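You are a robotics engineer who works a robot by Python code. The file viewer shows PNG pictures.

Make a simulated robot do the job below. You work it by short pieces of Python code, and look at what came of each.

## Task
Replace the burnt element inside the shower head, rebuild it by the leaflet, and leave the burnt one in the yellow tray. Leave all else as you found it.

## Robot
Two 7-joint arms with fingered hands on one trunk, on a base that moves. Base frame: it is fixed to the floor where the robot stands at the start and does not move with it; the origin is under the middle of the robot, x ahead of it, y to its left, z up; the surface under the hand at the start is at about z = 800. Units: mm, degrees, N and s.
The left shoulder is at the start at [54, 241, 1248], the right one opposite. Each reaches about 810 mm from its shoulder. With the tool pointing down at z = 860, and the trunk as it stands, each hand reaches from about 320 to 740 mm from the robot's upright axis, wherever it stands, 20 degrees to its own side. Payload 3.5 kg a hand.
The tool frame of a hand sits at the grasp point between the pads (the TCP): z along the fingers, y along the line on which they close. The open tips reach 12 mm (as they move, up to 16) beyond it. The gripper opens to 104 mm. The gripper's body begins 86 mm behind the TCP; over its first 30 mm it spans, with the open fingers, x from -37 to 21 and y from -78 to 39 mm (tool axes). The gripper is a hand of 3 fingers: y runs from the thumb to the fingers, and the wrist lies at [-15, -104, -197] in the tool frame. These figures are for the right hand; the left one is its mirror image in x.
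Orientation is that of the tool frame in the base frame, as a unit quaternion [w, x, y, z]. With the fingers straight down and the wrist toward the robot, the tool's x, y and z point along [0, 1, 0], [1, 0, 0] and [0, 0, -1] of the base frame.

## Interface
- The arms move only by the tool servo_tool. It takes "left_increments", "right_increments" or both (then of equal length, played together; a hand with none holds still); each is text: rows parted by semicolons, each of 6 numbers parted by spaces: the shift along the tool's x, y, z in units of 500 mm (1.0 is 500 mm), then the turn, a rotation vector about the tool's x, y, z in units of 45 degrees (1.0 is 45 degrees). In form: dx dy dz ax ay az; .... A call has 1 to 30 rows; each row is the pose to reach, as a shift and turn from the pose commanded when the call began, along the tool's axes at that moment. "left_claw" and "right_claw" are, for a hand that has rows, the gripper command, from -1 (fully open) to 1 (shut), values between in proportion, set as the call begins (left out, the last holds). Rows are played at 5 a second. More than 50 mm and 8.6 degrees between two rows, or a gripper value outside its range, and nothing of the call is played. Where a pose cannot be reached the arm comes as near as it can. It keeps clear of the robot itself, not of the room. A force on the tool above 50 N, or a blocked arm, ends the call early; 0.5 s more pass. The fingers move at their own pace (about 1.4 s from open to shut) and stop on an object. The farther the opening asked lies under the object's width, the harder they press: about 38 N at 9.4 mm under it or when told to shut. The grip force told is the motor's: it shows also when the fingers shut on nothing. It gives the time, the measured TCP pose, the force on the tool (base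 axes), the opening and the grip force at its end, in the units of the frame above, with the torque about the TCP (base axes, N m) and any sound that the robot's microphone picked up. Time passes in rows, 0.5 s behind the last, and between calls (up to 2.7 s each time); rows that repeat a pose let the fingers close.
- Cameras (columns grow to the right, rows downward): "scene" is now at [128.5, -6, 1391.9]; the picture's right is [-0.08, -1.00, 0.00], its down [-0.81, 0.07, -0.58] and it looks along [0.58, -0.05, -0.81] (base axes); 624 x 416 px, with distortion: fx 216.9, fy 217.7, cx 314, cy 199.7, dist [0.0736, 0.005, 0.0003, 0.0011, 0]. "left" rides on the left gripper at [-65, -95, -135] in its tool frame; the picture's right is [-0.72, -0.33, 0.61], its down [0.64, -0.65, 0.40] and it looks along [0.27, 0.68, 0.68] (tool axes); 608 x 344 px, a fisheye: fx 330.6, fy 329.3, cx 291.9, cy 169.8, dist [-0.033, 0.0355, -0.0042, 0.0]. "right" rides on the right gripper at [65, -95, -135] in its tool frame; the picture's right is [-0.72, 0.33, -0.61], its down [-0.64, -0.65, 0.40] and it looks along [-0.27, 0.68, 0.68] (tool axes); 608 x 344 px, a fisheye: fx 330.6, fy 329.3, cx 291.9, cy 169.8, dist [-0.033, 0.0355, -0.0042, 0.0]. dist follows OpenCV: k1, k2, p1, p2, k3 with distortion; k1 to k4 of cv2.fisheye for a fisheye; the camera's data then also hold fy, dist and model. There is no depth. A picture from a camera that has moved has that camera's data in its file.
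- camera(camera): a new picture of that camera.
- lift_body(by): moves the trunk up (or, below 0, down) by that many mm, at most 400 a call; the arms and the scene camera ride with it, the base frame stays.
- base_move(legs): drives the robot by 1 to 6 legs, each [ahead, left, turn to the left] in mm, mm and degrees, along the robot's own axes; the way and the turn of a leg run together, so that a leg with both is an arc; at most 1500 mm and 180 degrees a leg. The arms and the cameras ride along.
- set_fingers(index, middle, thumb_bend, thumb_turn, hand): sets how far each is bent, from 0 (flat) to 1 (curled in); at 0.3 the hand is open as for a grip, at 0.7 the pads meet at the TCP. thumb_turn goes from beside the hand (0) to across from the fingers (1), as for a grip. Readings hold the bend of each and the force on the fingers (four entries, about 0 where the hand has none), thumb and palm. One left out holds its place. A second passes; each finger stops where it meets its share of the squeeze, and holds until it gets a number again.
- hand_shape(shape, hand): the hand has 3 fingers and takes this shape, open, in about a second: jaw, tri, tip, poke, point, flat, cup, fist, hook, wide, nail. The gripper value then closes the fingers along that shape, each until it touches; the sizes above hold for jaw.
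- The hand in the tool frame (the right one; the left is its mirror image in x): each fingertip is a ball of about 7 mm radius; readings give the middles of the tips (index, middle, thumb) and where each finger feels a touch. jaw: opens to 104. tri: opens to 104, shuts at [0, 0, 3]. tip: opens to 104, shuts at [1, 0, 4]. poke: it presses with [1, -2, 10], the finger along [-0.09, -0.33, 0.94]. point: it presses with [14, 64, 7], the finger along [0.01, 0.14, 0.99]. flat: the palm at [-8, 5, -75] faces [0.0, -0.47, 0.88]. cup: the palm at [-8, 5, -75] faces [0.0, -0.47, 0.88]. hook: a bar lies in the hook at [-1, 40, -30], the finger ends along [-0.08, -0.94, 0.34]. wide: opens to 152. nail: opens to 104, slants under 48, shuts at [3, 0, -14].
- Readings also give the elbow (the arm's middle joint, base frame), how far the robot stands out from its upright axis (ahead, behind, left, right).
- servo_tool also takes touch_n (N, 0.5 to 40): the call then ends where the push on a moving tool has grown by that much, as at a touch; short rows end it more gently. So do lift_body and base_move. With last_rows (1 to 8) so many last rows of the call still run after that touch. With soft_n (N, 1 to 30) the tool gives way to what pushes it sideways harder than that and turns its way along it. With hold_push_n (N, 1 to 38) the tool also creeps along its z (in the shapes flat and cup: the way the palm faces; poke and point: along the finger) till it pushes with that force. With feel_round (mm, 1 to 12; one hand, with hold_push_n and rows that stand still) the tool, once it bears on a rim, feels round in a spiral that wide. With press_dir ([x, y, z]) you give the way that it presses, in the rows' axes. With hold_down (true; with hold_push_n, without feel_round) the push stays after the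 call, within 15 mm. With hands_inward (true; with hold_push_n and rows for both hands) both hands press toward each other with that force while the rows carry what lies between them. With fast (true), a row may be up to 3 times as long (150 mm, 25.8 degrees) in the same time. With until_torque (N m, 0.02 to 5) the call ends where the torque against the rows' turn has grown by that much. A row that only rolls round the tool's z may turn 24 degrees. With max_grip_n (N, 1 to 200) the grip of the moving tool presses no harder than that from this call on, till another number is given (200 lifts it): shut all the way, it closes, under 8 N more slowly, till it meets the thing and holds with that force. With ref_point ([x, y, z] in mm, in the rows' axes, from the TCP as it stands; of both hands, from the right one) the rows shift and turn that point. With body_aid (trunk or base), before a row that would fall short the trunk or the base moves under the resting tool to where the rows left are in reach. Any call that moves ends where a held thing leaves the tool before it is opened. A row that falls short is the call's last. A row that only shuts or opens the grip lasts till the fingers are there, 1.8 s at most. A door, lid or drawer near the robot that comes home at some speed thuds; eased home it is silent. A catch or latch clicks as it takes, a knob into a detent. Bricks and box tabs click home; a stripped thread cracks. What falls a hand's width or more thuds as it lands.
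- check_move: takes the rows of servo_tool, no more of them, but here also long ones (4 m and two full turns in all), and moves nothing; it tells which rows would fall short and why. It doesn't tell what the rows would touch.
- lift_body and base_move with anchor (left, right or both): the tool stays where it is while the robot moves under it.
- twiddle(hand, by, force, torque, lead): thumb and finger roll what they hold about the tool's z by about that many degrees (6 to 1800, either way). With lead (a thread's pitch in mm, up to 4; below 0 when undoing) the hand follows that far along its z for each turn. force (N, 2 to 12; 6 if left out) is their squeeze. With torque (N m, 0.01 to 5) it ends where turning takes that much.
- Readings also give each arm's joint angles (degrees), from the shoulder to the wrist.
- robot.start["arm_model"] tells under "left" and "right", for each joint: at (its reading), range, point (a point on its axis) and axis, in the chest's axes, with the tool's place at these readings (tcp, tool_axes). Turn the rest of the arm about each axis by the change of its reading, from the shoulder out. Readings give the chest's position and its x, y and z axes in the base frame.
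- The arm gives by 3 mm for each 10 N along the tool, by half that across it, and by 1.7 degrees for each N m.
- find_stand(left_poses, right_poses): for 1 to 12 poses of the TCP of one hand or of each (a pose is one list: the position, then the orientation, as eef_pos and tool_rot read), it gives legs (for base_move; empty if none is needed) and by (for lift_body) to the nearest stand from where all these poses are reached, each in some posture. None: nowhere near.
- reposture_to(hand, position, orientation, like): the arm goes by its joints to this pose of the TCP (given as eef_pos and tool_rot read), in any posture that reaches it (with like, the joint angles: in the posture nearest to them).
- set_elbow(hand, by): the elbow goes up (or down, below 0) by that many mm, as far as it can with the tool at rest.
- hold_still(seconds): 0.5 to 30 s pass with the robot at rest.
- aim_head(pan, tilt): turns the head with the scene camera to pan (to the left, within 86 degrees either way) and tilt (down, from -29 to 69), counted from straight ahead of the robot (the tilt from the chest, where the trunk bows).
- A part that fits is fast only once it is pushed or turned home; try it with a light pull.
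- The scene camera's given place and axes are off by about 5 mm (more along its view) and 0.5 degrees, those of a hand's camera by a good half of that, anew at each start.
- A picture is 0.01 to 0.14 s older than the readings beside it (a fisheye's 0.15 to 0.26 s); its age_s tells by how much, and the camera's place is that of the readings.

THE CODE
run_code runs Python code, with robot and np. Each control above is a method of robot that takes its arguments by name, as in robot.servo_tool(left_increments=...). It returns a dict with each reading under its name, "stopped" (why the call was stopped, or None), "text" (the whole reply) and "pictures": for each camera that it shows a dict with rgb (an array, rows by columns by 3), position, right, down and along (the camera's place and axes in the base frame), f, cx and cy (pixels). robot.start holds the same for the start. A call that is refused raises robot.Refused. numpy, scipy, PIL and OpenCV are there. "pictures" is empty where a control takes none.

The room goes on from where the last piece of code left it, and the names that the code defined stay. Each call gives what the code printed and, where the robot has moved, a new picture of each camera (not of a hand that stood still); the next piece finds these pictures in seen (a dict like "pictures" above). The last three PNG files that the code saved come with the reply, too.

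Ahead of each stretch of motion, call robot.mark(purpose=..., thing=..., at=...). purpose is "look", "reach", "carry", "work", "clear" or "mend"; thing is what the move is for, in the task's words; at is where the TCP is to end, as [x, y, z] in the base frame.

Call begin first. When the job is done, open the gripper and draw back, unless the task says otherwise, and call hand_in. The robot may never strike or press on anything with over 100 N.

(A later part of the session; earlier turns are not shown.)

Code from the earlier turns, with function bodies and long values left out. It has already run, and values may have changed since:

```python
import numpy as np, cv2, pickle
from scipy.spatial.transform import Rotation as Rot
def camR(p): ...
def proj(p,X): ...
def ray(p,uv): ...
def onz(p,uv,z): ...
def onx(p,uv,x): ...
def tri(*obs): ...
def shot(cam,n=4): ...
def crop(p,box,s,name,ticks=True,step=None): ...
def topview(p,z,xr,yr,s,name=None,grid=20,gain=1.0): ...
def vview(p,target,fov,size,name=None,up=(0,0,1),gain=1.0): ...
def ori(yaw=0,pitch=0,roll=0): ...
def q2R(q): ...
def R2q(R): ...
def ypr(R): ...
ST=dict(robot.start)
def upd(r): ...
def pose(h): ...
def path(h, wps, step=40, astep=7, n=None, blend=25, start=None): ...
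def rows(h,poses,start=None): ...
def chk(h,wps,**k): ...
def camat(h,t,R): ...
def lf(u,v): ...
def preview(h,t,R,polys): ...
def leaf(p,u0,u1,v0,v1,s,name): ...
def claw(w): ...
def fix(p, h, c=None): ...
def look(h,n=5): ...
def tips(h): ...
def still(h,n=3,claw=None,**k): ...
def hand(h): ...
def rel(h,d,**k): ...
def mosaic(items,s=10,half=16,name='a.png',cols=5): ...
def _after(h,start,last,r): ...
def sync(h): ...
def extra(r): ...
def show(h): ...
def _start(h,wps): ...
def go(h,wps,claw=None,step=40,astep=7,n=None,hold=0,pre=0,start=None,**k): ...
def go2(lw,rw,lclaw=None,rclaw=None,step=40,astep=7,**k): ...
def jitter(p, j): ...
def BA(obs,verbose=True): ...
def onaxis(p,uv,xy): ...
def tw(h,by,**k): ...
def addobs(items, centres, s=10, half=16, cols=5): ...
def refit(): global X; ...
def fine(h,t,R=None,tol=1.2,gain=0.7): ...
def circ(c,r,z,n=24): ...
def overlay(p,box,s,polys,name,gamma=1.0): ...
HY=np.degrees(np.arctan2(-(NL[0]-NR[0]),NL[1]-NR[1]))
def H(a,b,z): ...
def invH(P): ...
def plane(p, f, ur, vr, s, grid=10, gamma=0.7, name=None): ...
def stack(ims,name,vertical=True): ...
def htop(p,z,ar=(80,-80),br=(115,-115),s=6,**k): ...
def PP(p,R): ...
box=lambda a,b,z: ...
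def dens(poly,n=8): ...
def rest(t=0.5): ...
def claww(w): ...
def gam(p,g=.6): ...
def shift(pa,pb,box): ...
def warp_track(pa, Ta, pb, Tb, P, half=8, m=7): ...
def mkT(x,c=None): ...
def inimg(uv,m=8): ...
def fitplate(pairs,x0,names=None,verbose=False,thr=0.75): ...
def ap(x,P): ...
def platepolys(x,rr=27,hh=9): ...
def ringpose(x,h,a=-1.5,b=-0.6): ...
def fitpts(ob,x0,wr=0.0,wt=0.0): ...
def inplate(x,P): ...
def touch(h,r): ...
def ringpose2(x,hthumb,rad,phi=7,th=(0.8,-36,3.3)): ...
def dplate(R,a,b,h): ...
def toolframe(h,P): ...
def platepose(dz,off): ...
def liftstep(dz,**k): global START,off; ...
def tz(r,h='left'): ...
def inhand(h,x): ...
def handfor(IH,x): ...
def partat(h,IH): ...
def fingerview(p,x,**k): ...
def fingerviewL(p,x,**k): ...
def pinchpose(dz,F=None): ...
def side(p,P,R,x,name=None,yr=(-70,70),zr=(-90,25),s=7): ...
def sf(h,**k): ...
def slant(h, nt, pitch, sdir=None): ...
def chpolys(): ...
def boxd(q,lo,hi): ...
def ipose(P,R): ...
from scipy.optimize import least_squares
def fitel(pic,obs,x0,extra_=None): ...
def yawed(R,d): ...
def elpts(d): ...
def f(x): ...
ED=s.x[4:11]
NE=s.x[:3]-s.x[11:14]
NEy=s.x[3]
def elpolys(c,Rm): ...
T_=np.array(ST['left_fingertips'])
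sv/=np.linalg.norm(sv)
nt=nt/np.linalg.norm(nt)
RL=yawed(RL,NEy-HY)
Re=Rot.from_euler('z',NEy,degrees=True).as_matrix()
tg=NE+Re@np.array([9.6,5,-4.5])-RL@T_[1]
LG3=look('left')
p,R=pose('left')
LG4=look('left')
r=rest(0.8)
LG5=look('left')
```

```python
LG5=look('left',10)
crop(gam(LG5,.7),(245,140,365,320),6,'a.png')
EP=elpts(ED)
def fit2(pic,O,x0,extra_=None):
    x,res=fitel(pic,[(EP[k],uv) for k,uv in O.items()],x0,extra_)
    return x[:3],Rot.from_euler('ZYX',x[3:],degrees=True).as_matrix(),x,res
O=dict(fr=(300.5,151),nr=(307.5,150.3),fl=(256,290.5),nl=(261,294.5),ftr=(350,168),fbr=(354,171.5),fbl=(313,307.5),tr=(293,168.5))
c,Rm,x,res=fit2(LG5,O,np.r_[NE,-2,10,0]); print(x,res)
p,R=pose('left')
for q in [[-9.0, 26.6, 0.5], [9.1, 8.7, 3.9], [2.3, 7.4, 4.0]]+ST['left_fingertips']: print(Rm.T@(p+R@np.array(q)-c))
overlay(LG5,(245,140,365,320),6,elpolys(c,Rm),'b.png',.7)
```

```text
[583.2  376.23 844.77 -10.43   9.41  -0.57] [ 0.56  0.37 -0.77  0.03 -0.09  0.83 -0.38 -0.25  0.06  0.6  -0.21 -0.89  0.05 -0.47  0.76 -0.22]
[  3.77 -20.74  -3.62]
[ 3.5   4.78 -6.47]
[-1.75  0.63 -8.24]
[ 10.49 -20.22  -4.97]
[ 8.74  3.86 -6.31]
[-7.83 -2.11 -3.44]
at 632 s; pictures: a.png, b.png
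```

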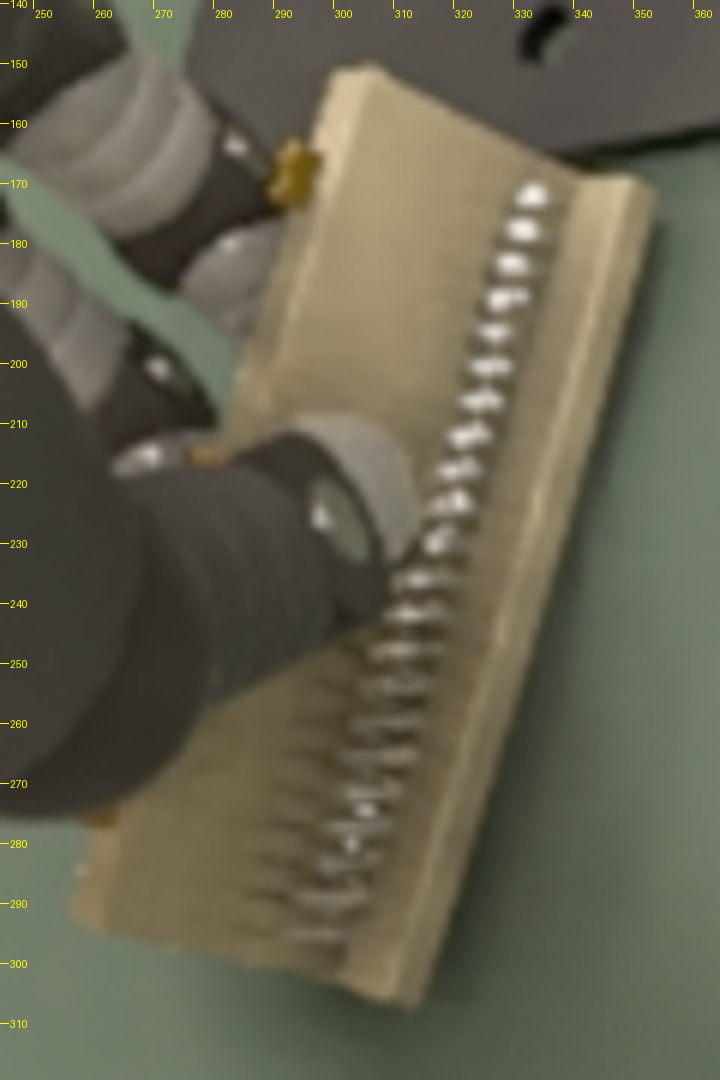

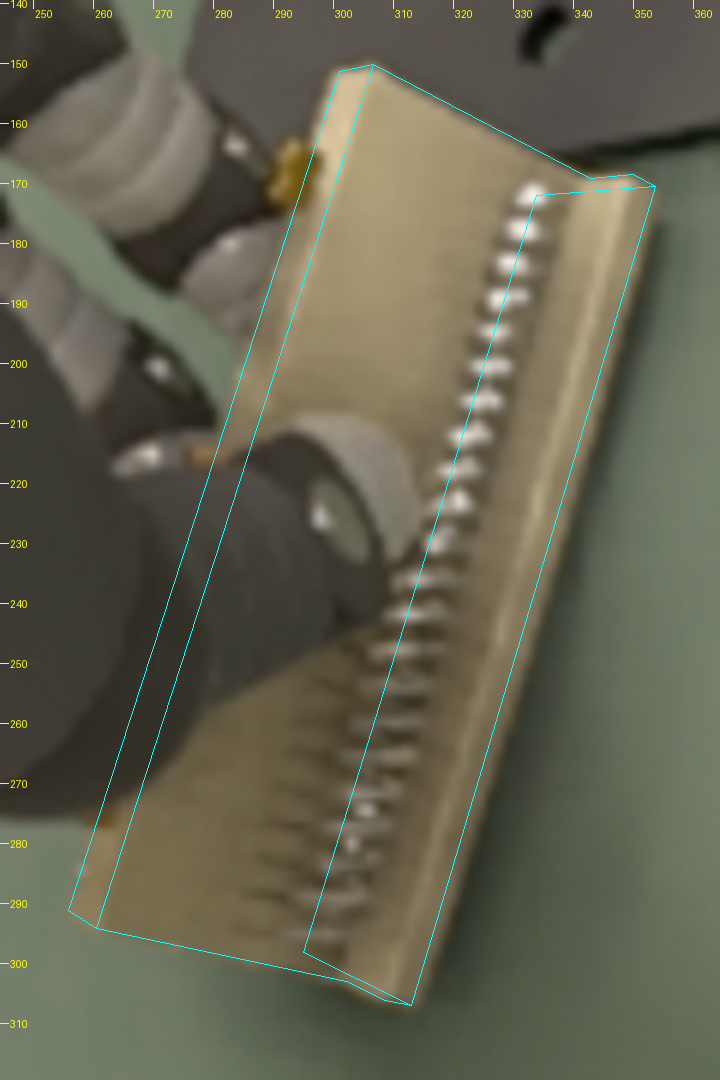

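```python
EI=(R.T@(c-p),R.T@Rm)
RG7=look('right',12)
crop(gam(RG7,.7),(85,10,185,165),7,'a.png')
ims=[htop(RG7,z,ar=(40,-40),br=(80,-80),s=7,gamma=.7) for z in (829,861)]
stack(ims,'b.png')
SG2=shot('scene',12)
htop(SG2,829,ar=(40,-40),br=(80,-80),s=7,gamma=.7,name='c.png')
```

```text
at 632 s; pictures: a.png, b.png, c.png
```

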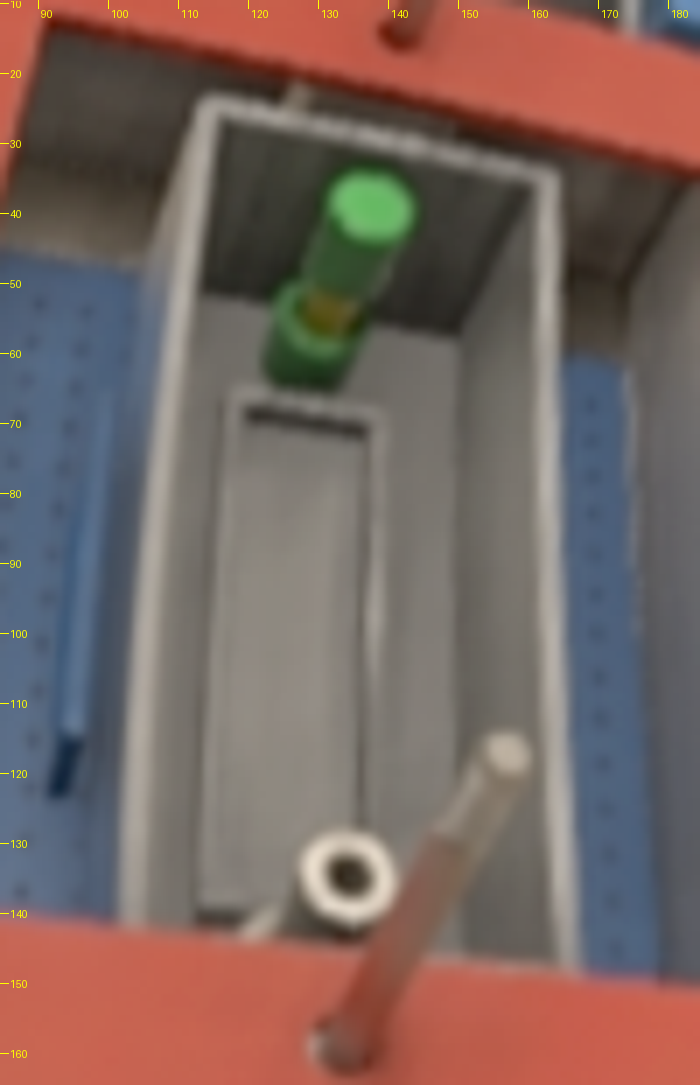

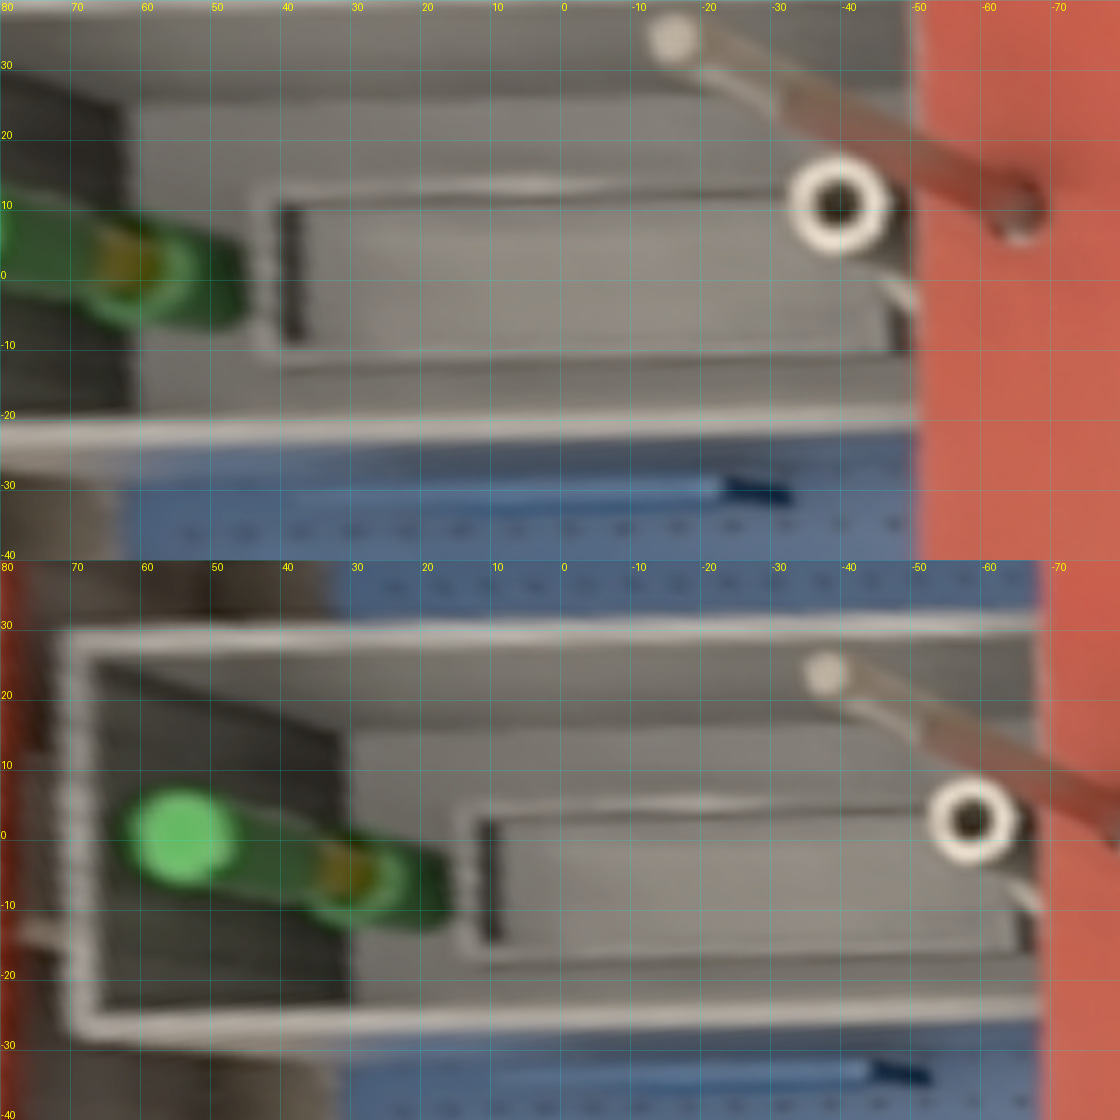

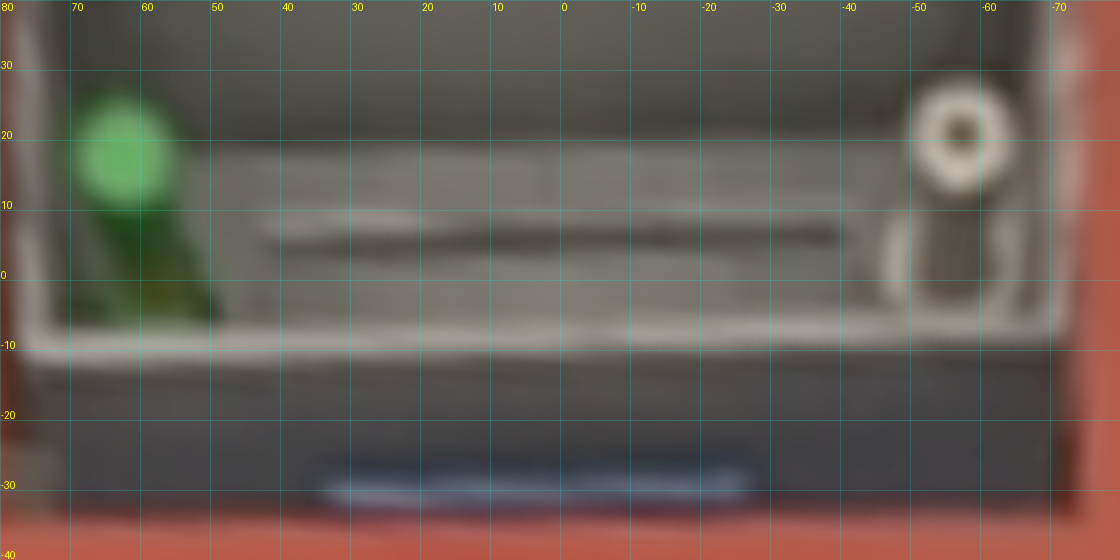

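```python
CY=HY+1.1; PC=H(1.8,-0.5,824)
def elR(yaw=None,tx=0,ty=0): return Rot.from_euler('ZYX',[CY if yaw is None else yaw,ty,tx],degrees=True).as_matrix()
def elhand(foot,Re_):
    # hand pose for foot-bottom centre at foot
    c=np.array(foot,float)+Re_@np.array([0,0,ED[2]]); Rh=Re_@EI[1].T; return (c-Rh@EI[0],Rh)
p,R=pose('left')
w=[(p+[0,2,14],R),elhand([582,350,875],elR(-5,0,4)),elhand([585,220,908],elR()),elhand([572,70,908],elR()),elhand([541,15,895],elR()),elhand(PC+[0,0,44],elR())]
print(ypr(w[-1][1]),w[-1][0]); chk('left',w+[elhand(PC,elR())],step=40)
pe,Re_=elhand(PC,elR()); print([invH(pe+Re_@np.array(q)) for q in ST['left_fingertips']],'stud',Re_.T@(np.array([536.3,93.6,927.5])-pe))
```

```text
[-44.43  10.95  12.39] [525.27  12.34 893.33]
left every row is in reach
left fingertips at the last pose, as now bent (base frame): [[542.0, -11.0, 850.0], [542.0, 13.0, 849.0], [525.0, 7.0, 851.0]]
[array([ 12.68, -20.51, 850.66]), array([ 10.46,   3.53, 849.31]), array([ -5.99,  -2.76, 852.18])] stud [ 82.69 -33.28 -69.94]
at 632 s; pictures: scene
```

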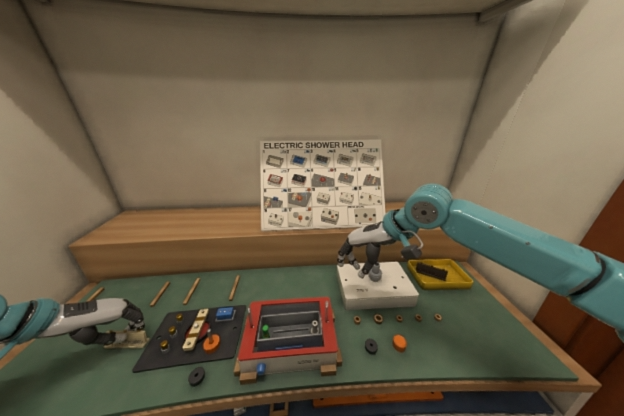

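```python
robot.mark(purpose='carry',thing='new element',at=list(np.round(w[-1][0],1)))
r=go('left',w,step=28,astep=5,hold=2)
hand('left'); touch('left',r)
LG6=look('left',8); RG8=look('right',8)
p,R=pose('left'); c=p+R@EI[0]; Rm=R@EI[1]
overlay(LG6,(215,110,395,344),4.5,elpolys(c,Rm),'a.png',.7)
overlay(RG8,(70,0,220,170),6,elpolys(c,Rm),'b.png',.7)
```

```text
left p [520.9   9.6 893.7] ypr [-44.57  11.21  12.43] F [-0.2, 0.5, -0.2] T [0.01, 0.03, 0.01] w 8.9 g 7.7 | t 635.9
   tips [[-4.4, 28.5, 4.5], [12.7, 12.3, 6.5], [-3.0, 6.2, -3.4]] ff [2.1, 5.6, 0.0, 0.0, 7.6, 0.0]
    ['left_touch: [[-8.9, 26.1, 1.3], [8.9, 10.7, 4.2], [1.8, 8.0, 3.2]]']
at 636 s; pictures: scene, left, a.png, b.png
```

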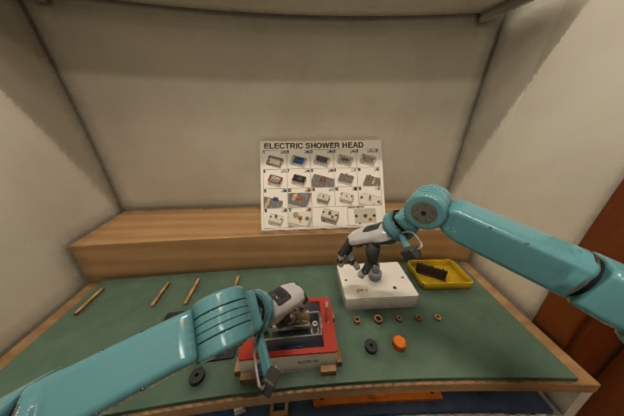

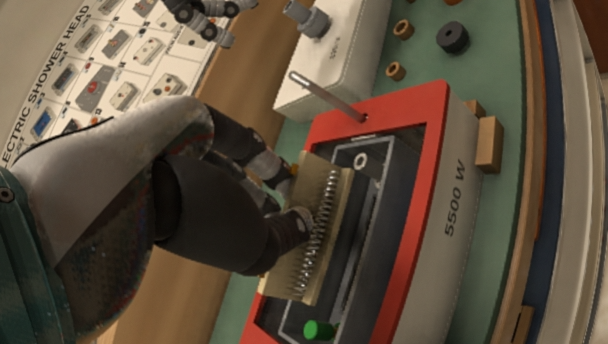

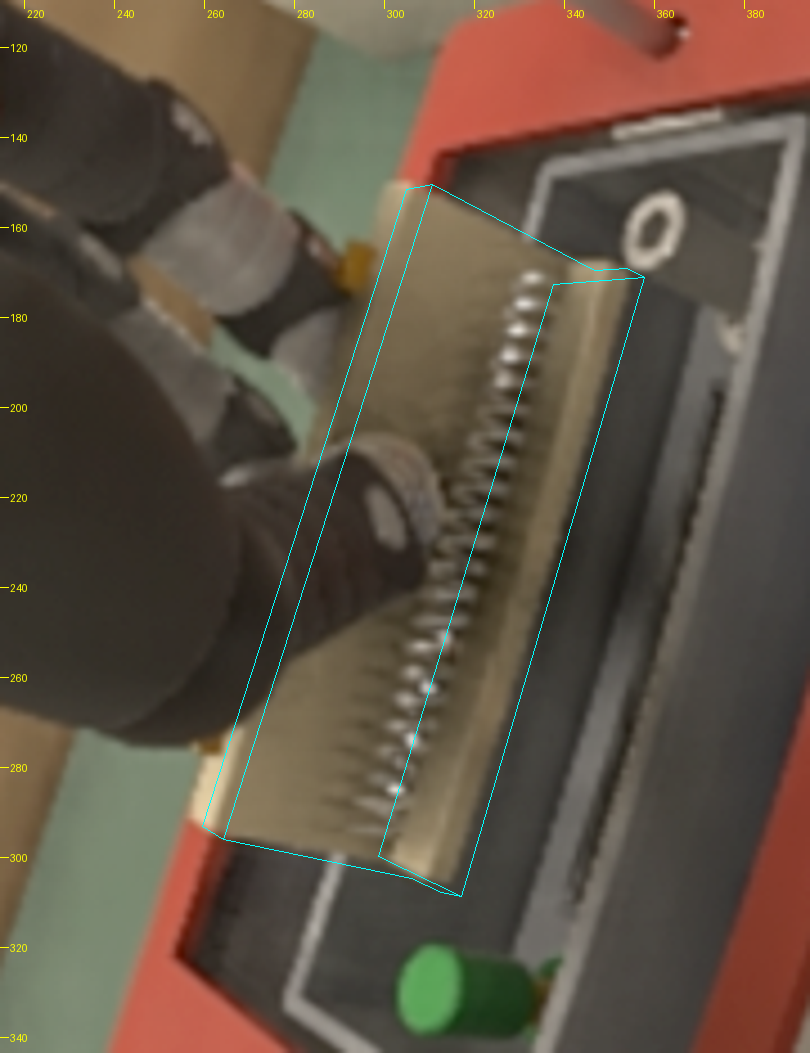

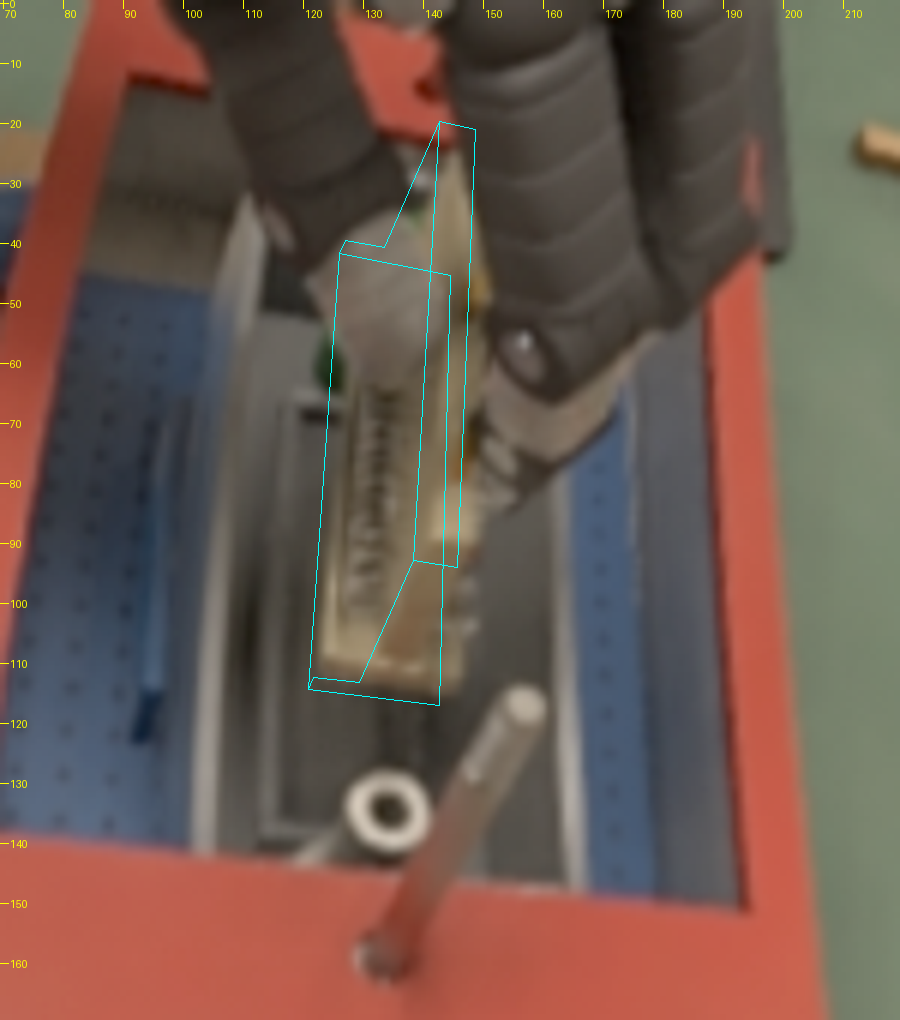

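```python
p,R=pose('left'); foot=p+R@EI[0]+R@EI[1]@np.array([0,0,-ED[2]]); print(invH(foot))
tg=elhand(PC+[-1,-1,9],elR())
robot.mark(purpose='carry',thing='new element',at=list(np.round(tg[0],1)))
r=go('left',[elhand(PC+[-1,-1,36],elR()),tg],step=5,touch_n=2,hold=2)
hand('left'); touch('left',r)
rest(0.5); show('left')
LG7=look('left',8); RG9=look('right',12)
p,R=pose('left'); c=p+R@EI[0]; Rm=R@EI[1]; print(invH(c))
crop(gam(LG7,.6),(235,110,395,344),4.5,'a.png')
crop(gam(RG9,.55),(95,40,175,155),9,'b.png')
```

```text
[ -2.37  -3.5  868.42]
left p [527.6  14.2 857.5] ypr [-44.5   10.77  12.24] F [0.7, 0.1, -0.8] T [0.0, 0.0, 0.02] w 8.9 g 7.7 | t 638.3
   tips [[-4.4, 28.5, 4.5], [12.7, 12.3, 6.5], [-3.0, 6.2, -3.4]] ff [2.0, 5.6, 0.0, 0.1, 7.5, 0.0]
    ['left_touch: [[-9.5, 26.6, 1.1], [8.7, 9.9, 4.0], [1.8, 7.2, 2.4]]']
left p [527.6  14.3 857.6] ypr [-44.5   10.77  12.24] F [-0.1, 0.9, -0.5] T [-0.02, -0.03, 0.03] w 8.9 g 7.2 | t 638.8
[  4.07   1.54 863.86]
at 639 s; pictures: scene, left, a.png, b.png
```

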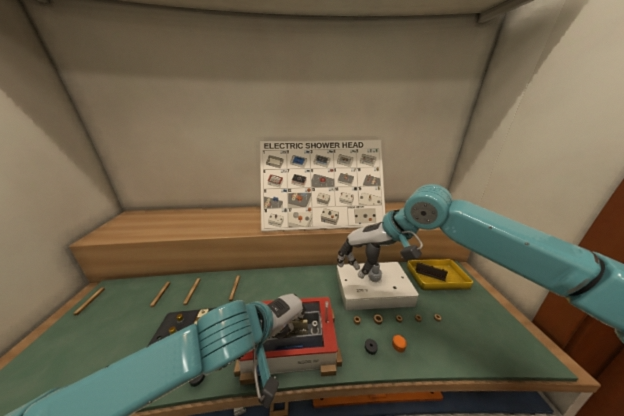

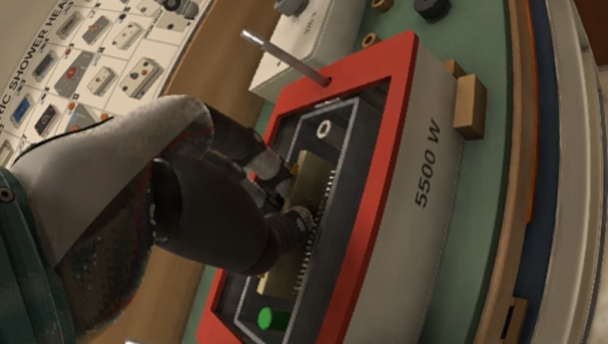

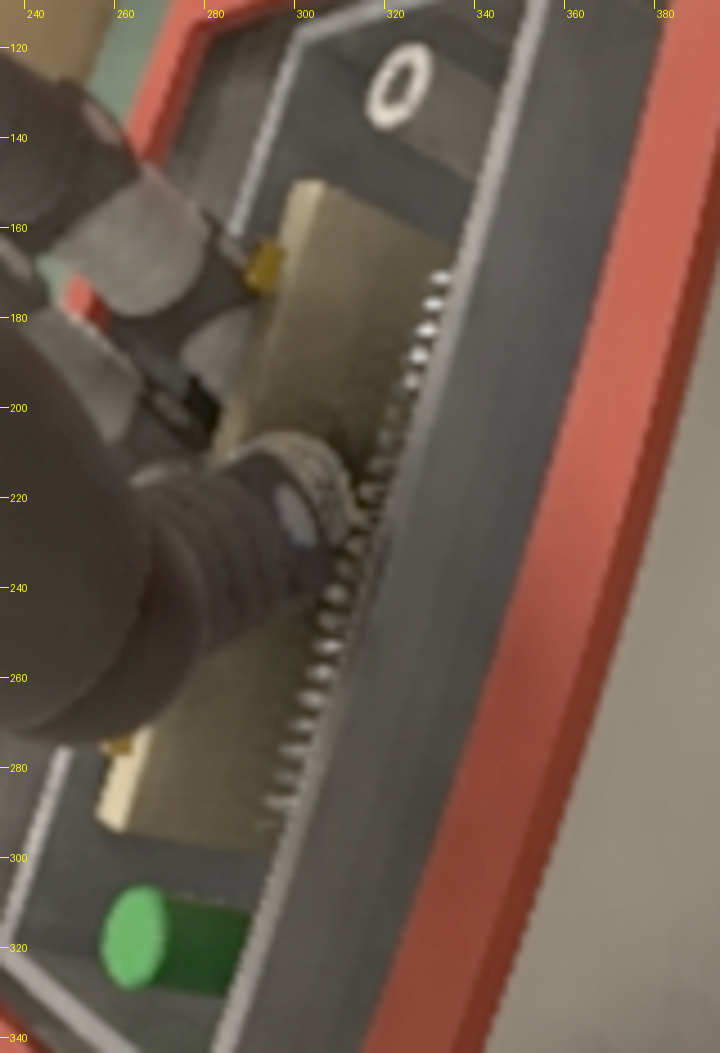

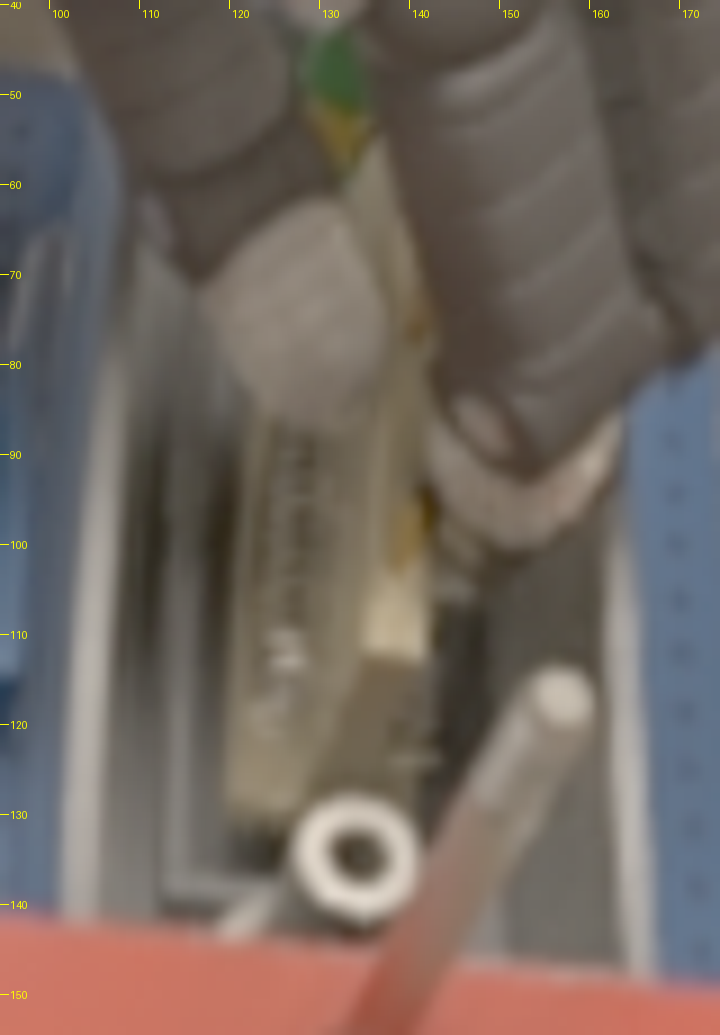

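```python
def chpts(d):
    A,B,Z,pb,pz,tb,tz,ra,rb,rz=d
    return dict(P=(0,pb,pz),T=(0,-tb,tz),FL=(A,B,Z),FR=(A,-B,Z),NL=(-A,B,Z),NR=(-A,-B,Z),pNL=(-ra,rb,rz),pFL=(ra,rb,rz),oNR=(-ra-2.3,-rb-2.3,rz))
CO=[(LG6,dict(T=(360,160.5),P=(310,329),FR=(336,147),NR=(391,137.5),FL=(279.5,332)),1.),
    (LG7,dict(T=(323.3,128.5),P=(264.5,317.5),FR=(301.5,117.5),FL=(236,322.5)),1.),
    (RG7,dict(P=(137.3,39),T=(134.3,134.6),NL=(114.2,24.5),FL=(163,35.3),pNL=(119.3,67.2),pFL=(137.3,69.7),oNR=(112.8,139.3)),1.5),
    (SG2,dict(P=(264.7,327.6),T=(314.3,322.8),FL=(261,316),FR=(317.8,311),NL=(257.3,340),NR=(320.7,334.3)),1.5)]
EL7=dict(fr=(299.8,150),nr=(306.5,149.8),fl=(256,291),nl=(261.3,294.3),tr=(293,168.3))
ER9=dict(nr=(135,112.3),fr=(141.8,112.8),ftr=(119.3,128.3),tr=(140,98.5))
Rc=np.array([LG6['right'],LG6['down'],LG6['along']])
def f(x):
    P=chpts(x[4:14]); Rm=Rot.from_euler('z',x[3],degrees=True).as_matrix(); out=[]; off=x[14:26].reshape(4,3)
    for (pic,O,w_),o in zip(CO,off):
        for k,uv in O.items(): out.append(w_*(proj(pic,x[:3]+o+Rm@np.array(P[k]))-uv))
    Re_=Rot.from_euler('ZYX',x[29:32],degrees=True).as_matrix(); c=x[26:29]
    for k,uv in EL7.items(): out.append(proj(LG7,c+off[1]+Re_@np.array(EP[k]))-uv)
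    # foot as seen in LG6 (same in-hand pose)
    for k,uv in dict(ftr=(349.5,167.3),fbr=(354,170.5),fbl=(312.7,306)).items(): out.append(proj(LG7,c+off[1]+Re_@np.array(EP[k]))-uv)
    for k,uv in ER9.items(): out.append(1.5*(proj(RG9,c+off[2]+Re_@np.array(EP[k]))-uv))
    return np.concatenate(out+[off[0]*.4,off[1]*.4,off[2]*.4,off[3]*.15,[(x[2]-824)*3,(x[13]-4)*.7]])
s=least_squares(f,np.r_[PC,CY,27.5,70,37,56.5,35,56.5,35,10.5,43,4,np.zeros(12),H(4,1.5,864),CY,0,0]); x=s.x
print('chamber',invH(x[:3]),x[3],'dims',x[4:14]); print(x[14:26].reshape(4,3)); print(np.abs(s.fun).max(),np.round(s.fun,1))
CD=x[4:14]; CC=x[:3]; CY=x[3]; Rch=Rot.from_euler('z',CY,degrees=True).as_matrix(); Re_=Rot.from_euler('ZYX',x[29:32],degrees=True).as_matrix()
print('el angles',x[29:32]); foot=x[26:29]+Re_@[0,0,-ED[2]]; print('foot in chamber',Rch.T@(foot-CC))
for q in elpolys(x[26:29],Re_)[1][:4]: print(Rch.T@(q-CC))
def pocket(z=None):
    ra,rb,rz=CD[7:10]; z=rz if z is None else z
    return np.array([(-ra,-rb,z),(ra,-rb,z),(ra,rb,z),(-ra,rb,z),(-ra,-rb,z)])@Rch.T+CC
OFFR=x[20:23]; OFFL=x[17:20]
overlay(RG9,(95,40,175,155),9,[a+OFFR for a in elpolys(x[26:29],Re_)+[pocket()]],'b.png',.55)
overlay(RG7,(95,40,175,155),9,[pocket()+OFFR,pocket(0)+OFFR],'a.png',.7)
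FOOT0=(foot.copy(),Re_.copy(),pose('left'))
```

```text
chamber [  1.9   -0.83 823.94] -1.0337471248910248 dims [27.37 69.45 36.67 56.69 34.57 57.18 34.88 10.52 42.85  2.97]
[[ 0.09 -0.62 -1.27]
 [-0.09  0.13 -1.27]
 [ 0.04  0.18  0.21]
 [-0.25  2.19 -5.87]]
1.3788348286701648 [-0.7 -0.  -0.4 -0.2  0.3  0.4  0.9 -0.2 -0.3 -0.1  0.2  0.2  0.2  0.3  0.1  0.4 -0.4 -1.4  0.1  0.2  0.   0.3  0.  -0.1 -0.9 -0.8 -0.3 -0.6  0.1  0.3  0.5
 -0.2  0.1 -0.1 -0.   0.1 -0.4  0.3  0.7  0.3 -0.5  0.1  0.3 -0.8  0.5  0.5 -0.7  0.1  0.   0.3 -0.9  0.4 -0.2  0.1  0.9  0.   0.2 -1.3  0.   0.1 -0.  -0.9
 -0.5  0.1  1.   0.3 -0.2  1.1  0.  -0.2 -0.5 -0.   0.1 -0.5  0.   0.1  0.1 -0.   0.3 -0.9 -0.2 -0.7]
el angles [-4.54  0.75 -2.32]
foot in chamber [3.55 1.28 9.59]
[ -8.68 -40.27  11.43]
[ 10.66 -41.45  11.18]
[15.78 42.82  7.75]
[-3.56 44.    8.01]
at 639 s; pictures: b.png, a.png
```

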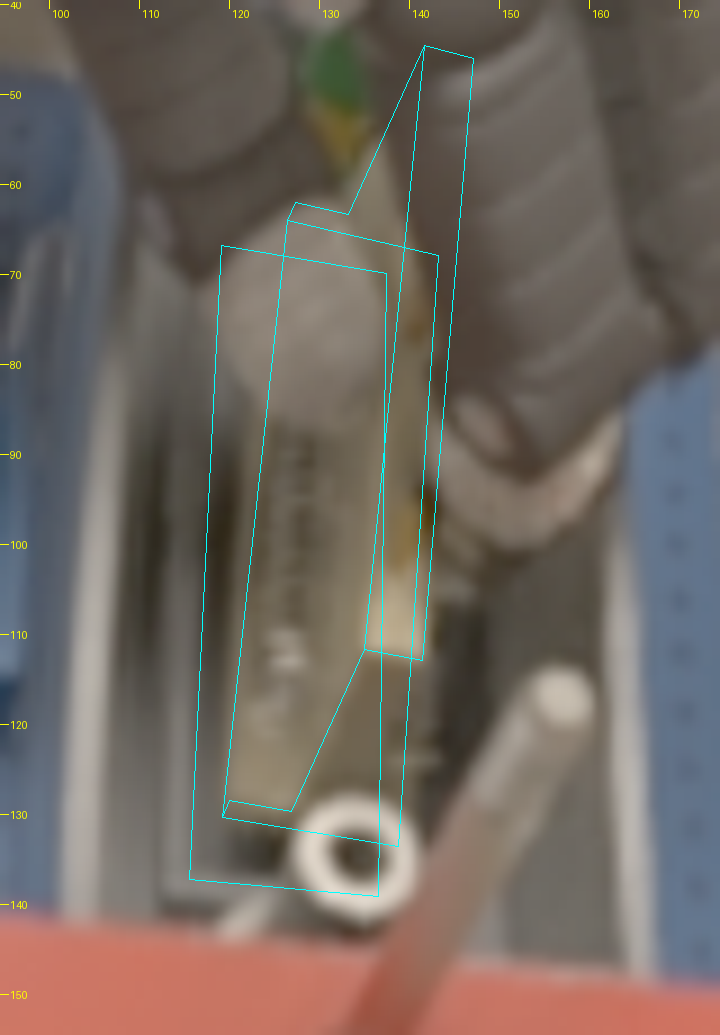

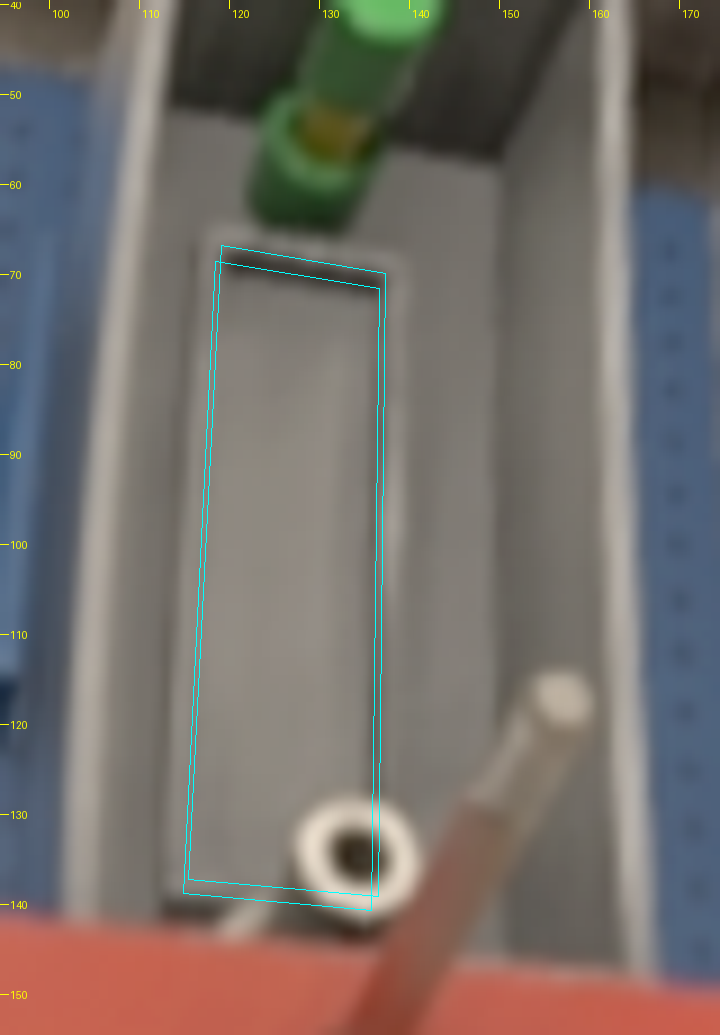

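```python
g=RG9['rgb'].astype(float); yel=g[...,0]-g[...,2]
lum=g.mean(2)
pts=[]
for v in range(90,128,4):
    pr_=lum[v-1:v+2,116:126].mean(0); d=np.diff(pr_); i=int(np.argmax(d)); 
    sub=0.5*(d[i-1]-d[i+1])/(d[i-1]-2*d[i]+d[i+1]) if 0<i<len(d)-1 else 0
    pts.append((116+i+.5+sub,v))
print(np.round(pts,2))
def linres(pic,A,B,pts):
    ts=np.linspace(0,1,30)[:,None]; uv=proj(pic,A*(1-ts)+B*ts); o=np.argsort(uv[:,1]); return np.array([np.interp(v,uv[o,1],uv[o,0])-u for u,v in pts])
def f2(x):
    Re_=Rot.from_euler('ZYX',x[29:32],degrees=True).as_matrix(); c=x[26:29]+x[20:23]
    return np.concatenate([f(x),1.5*linres(RG9,c+Re_@np.array(EP['ftr']),c+Re_@np.array(EP['ftl']),pts),1.0*(proj(RG9,c+Re_@np.array(EP['tm']))-(141,75))])
s=least_squares(f2,x); x=s.x
print('chamber',invH(x[:3]),x[3],'dims',x[4:14]); print(x[14:26].reshape(4,3)); print(np.abs(s.fun).max(),np.round(s.fun[42:],1))
CD=x[4:14]; CC=x[:3]; CY=x[3]; Rch=Rot.from_euler('z',CY,degrees=True).as_matrix(); Re_=Rot.from_euler('ZYX',x[29:32],degrees=True).as_matrix()
print('el angles',x[29:32]); foot=x[26:29]+Re_@[0,0,-ED[2]]; print('foot in chamber',Rch.T@(foot-CC))
for q in elpolys(x[26:29],Re_)[1][:4]: print(Rch.T@(q-CC))
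OFFR=x[20:23]; OFFL=x[17:20]
overlay(RG9,(95,40,175,155),9,[a+OFFR for a in elpolys(x[26:29],Re_)+[pocket()]],'b.png',.55)
overlay(LG7,(235,110,395,344),4.5,[a+OFFL for a in elpolys(x[26:29],Re_)+[pocket()]],'a.png',.55)
FOOT0=(foot.copy(),Re_.copy(),pose('left'))
```

```text
[[121.53  90.  ]
 [121.33  94.  ]
 [121.    98.  ]
 [120.45 102.  ]
 [120.33 106.  ]
 [120.25 110.  ]
 [124.5  114.  ]
 [119.81 118.  ]
 [119.64 122.  ]
 [119.64 126.  ]]
chamber [  2.72  -0.58 823.92] -1.0482515371161722 dims [27.49 69.87 36.19 57.08 34.04 57.49 34.41 10.57 43.05  2.52]
[[ 0.2  -0.94 -1.52]
 [ 0.23 -0.25 -1.42]
 [-0.49  0.91 -0.54]
 [ 0.39  2.04 -7.37]]
6.024868308942452 [ 0.4 -0.8  0.5  0.7 -0.8 -0.1  0.1  0.4 -0.8  0.2 -0.2 -0.3  0.6  0.1 -0.  -1.2  0.7  0.7  0.2 -0.4 -0.3  0.5  0.8  0.1 -0.5  1.3  0.1 -0.4 -0.6  0.1 -0.1
 -0.6 -0.2  0.4 -0.2  0.1  0.3 -1.1 -0.2 -1.   0.8  0.6  0.7  1.1  0.9  0.7 -6.   0.7  0.7  0.4 -0.2 -1.7]
el angles [-2.45  1.65 -1.18]
foot in chamber [1.79 1.64 9.88]
[ -8.9  -40.34  11.03]
[ 10.46 -40.82  10.47]
[12.48 43.63  8.73]
[-6.88 44.11  9.29]
at 639 s; pictures: b.png, a.png
```

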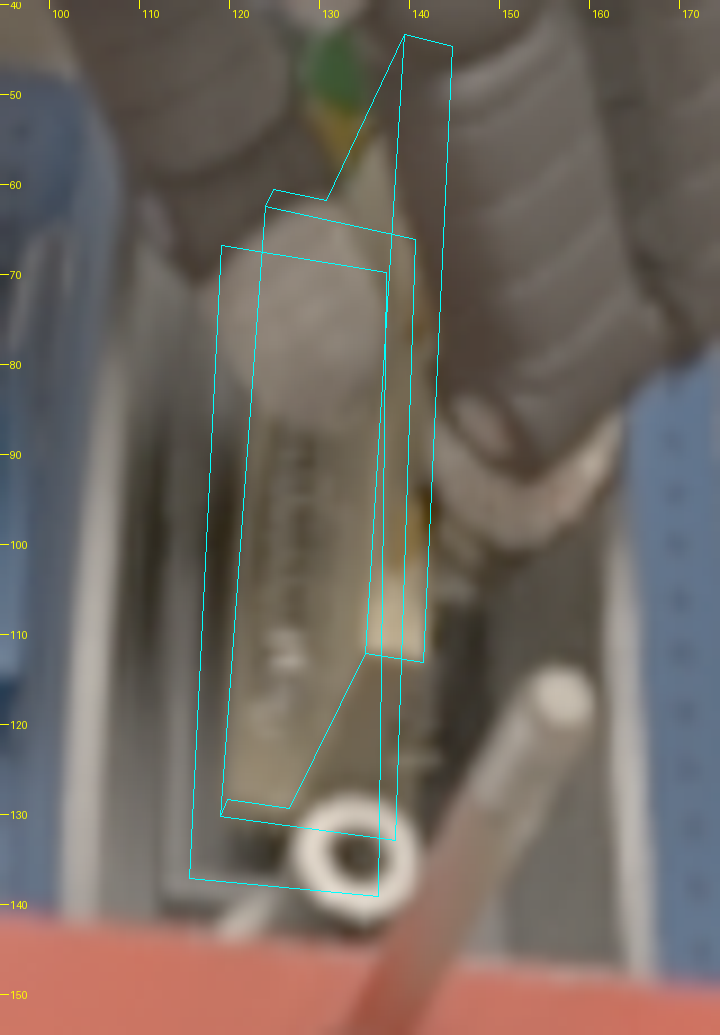

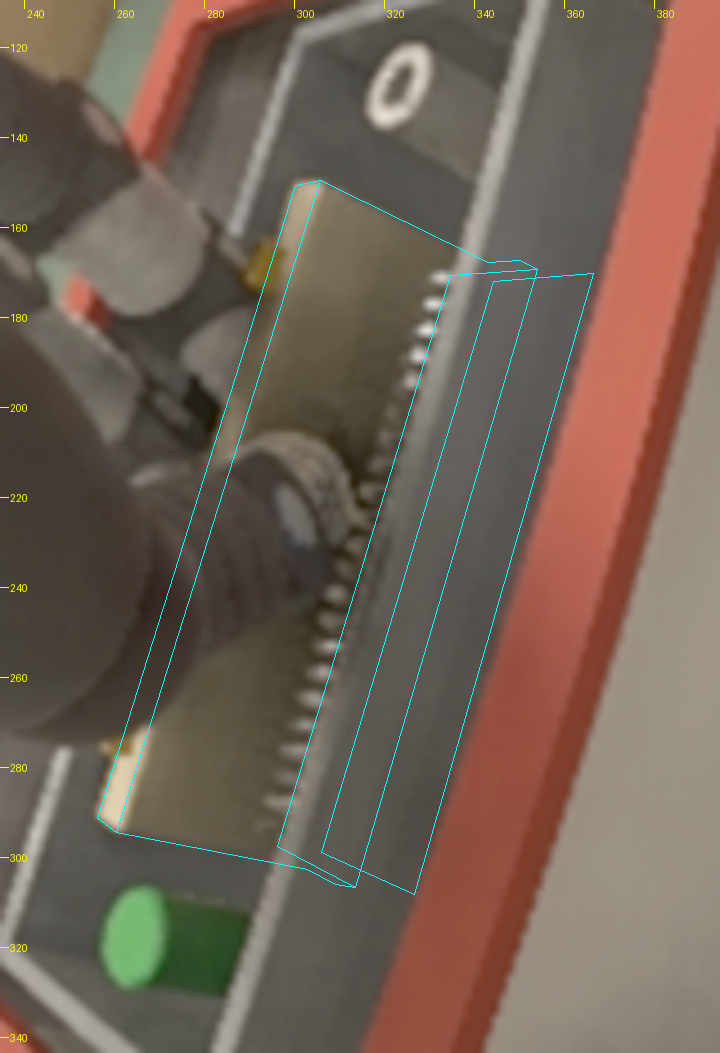

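```python
def elmove(foot,Re_,foot_t,Re_t):
    p,R=pose('left'); D=Re_t@Re_.T
    return (foot_t+D@(p-foot),D@R)
foot,Re_,_=FOOT0
tg=elmove(foot,Re_,CC+Rch@np.array([0,0,4.5]),Rot.from_euler('ZYX',[CY-0.1,0.5,0],degrees=True).as_matrix())
print(tg[0]-pose('left')[0])
robot.mark(purpose='carry',thing='new element',at=list(np.round(tg[0],1)))
P0=pose('left')
r=go('left',[tg],step=2,touch_n=1.5,hold=2,start=pose('left'))
hand('left'); touch('left',r); print(pose('left')[0]-P0[0])
LG8=look('left',8); RH0=look('right',12)
Rt_=Rot.from_euler('ZYX',[CY,0,0],degrees=True).as_matrix(); ct=CC+[0,0,ED[2]+4.5]
overlay(RH0,(95,40,175,155),9,[a+OFFR for a in elpolys(ct,Rt_)+[pocket()]],'b.png',.55)
crop(gam(LG8,.6),(225,100,385,344),4.5,'a.png')
```

```text
[-2.41 -2.31 -5.51]
left p [525.5  12.7 853.2] ypr [-43.47  10.89  14.17] F [-0.4, -0.7, 0.3] T [0.02, 0.0, 0.05] w 8.9 g 7.9 | t 640.4
   tips [[-4.4, 28.5, 4.5], [12.7, 12.3, 6.5], [-3.0, 6.2, -3.4]] ff [2.2, 5.8, 0.1, 0.0, 8.0, 0.0]
    ['left_touch: [[-8.9, 25.1, 0.5], [9.0, 10.3, 3.7], [2.4, 8.8, 2.5]]']
[-2.1 -1.6 -4.4]
at 640 s; pictures: scene, left, b.png, a.png
```

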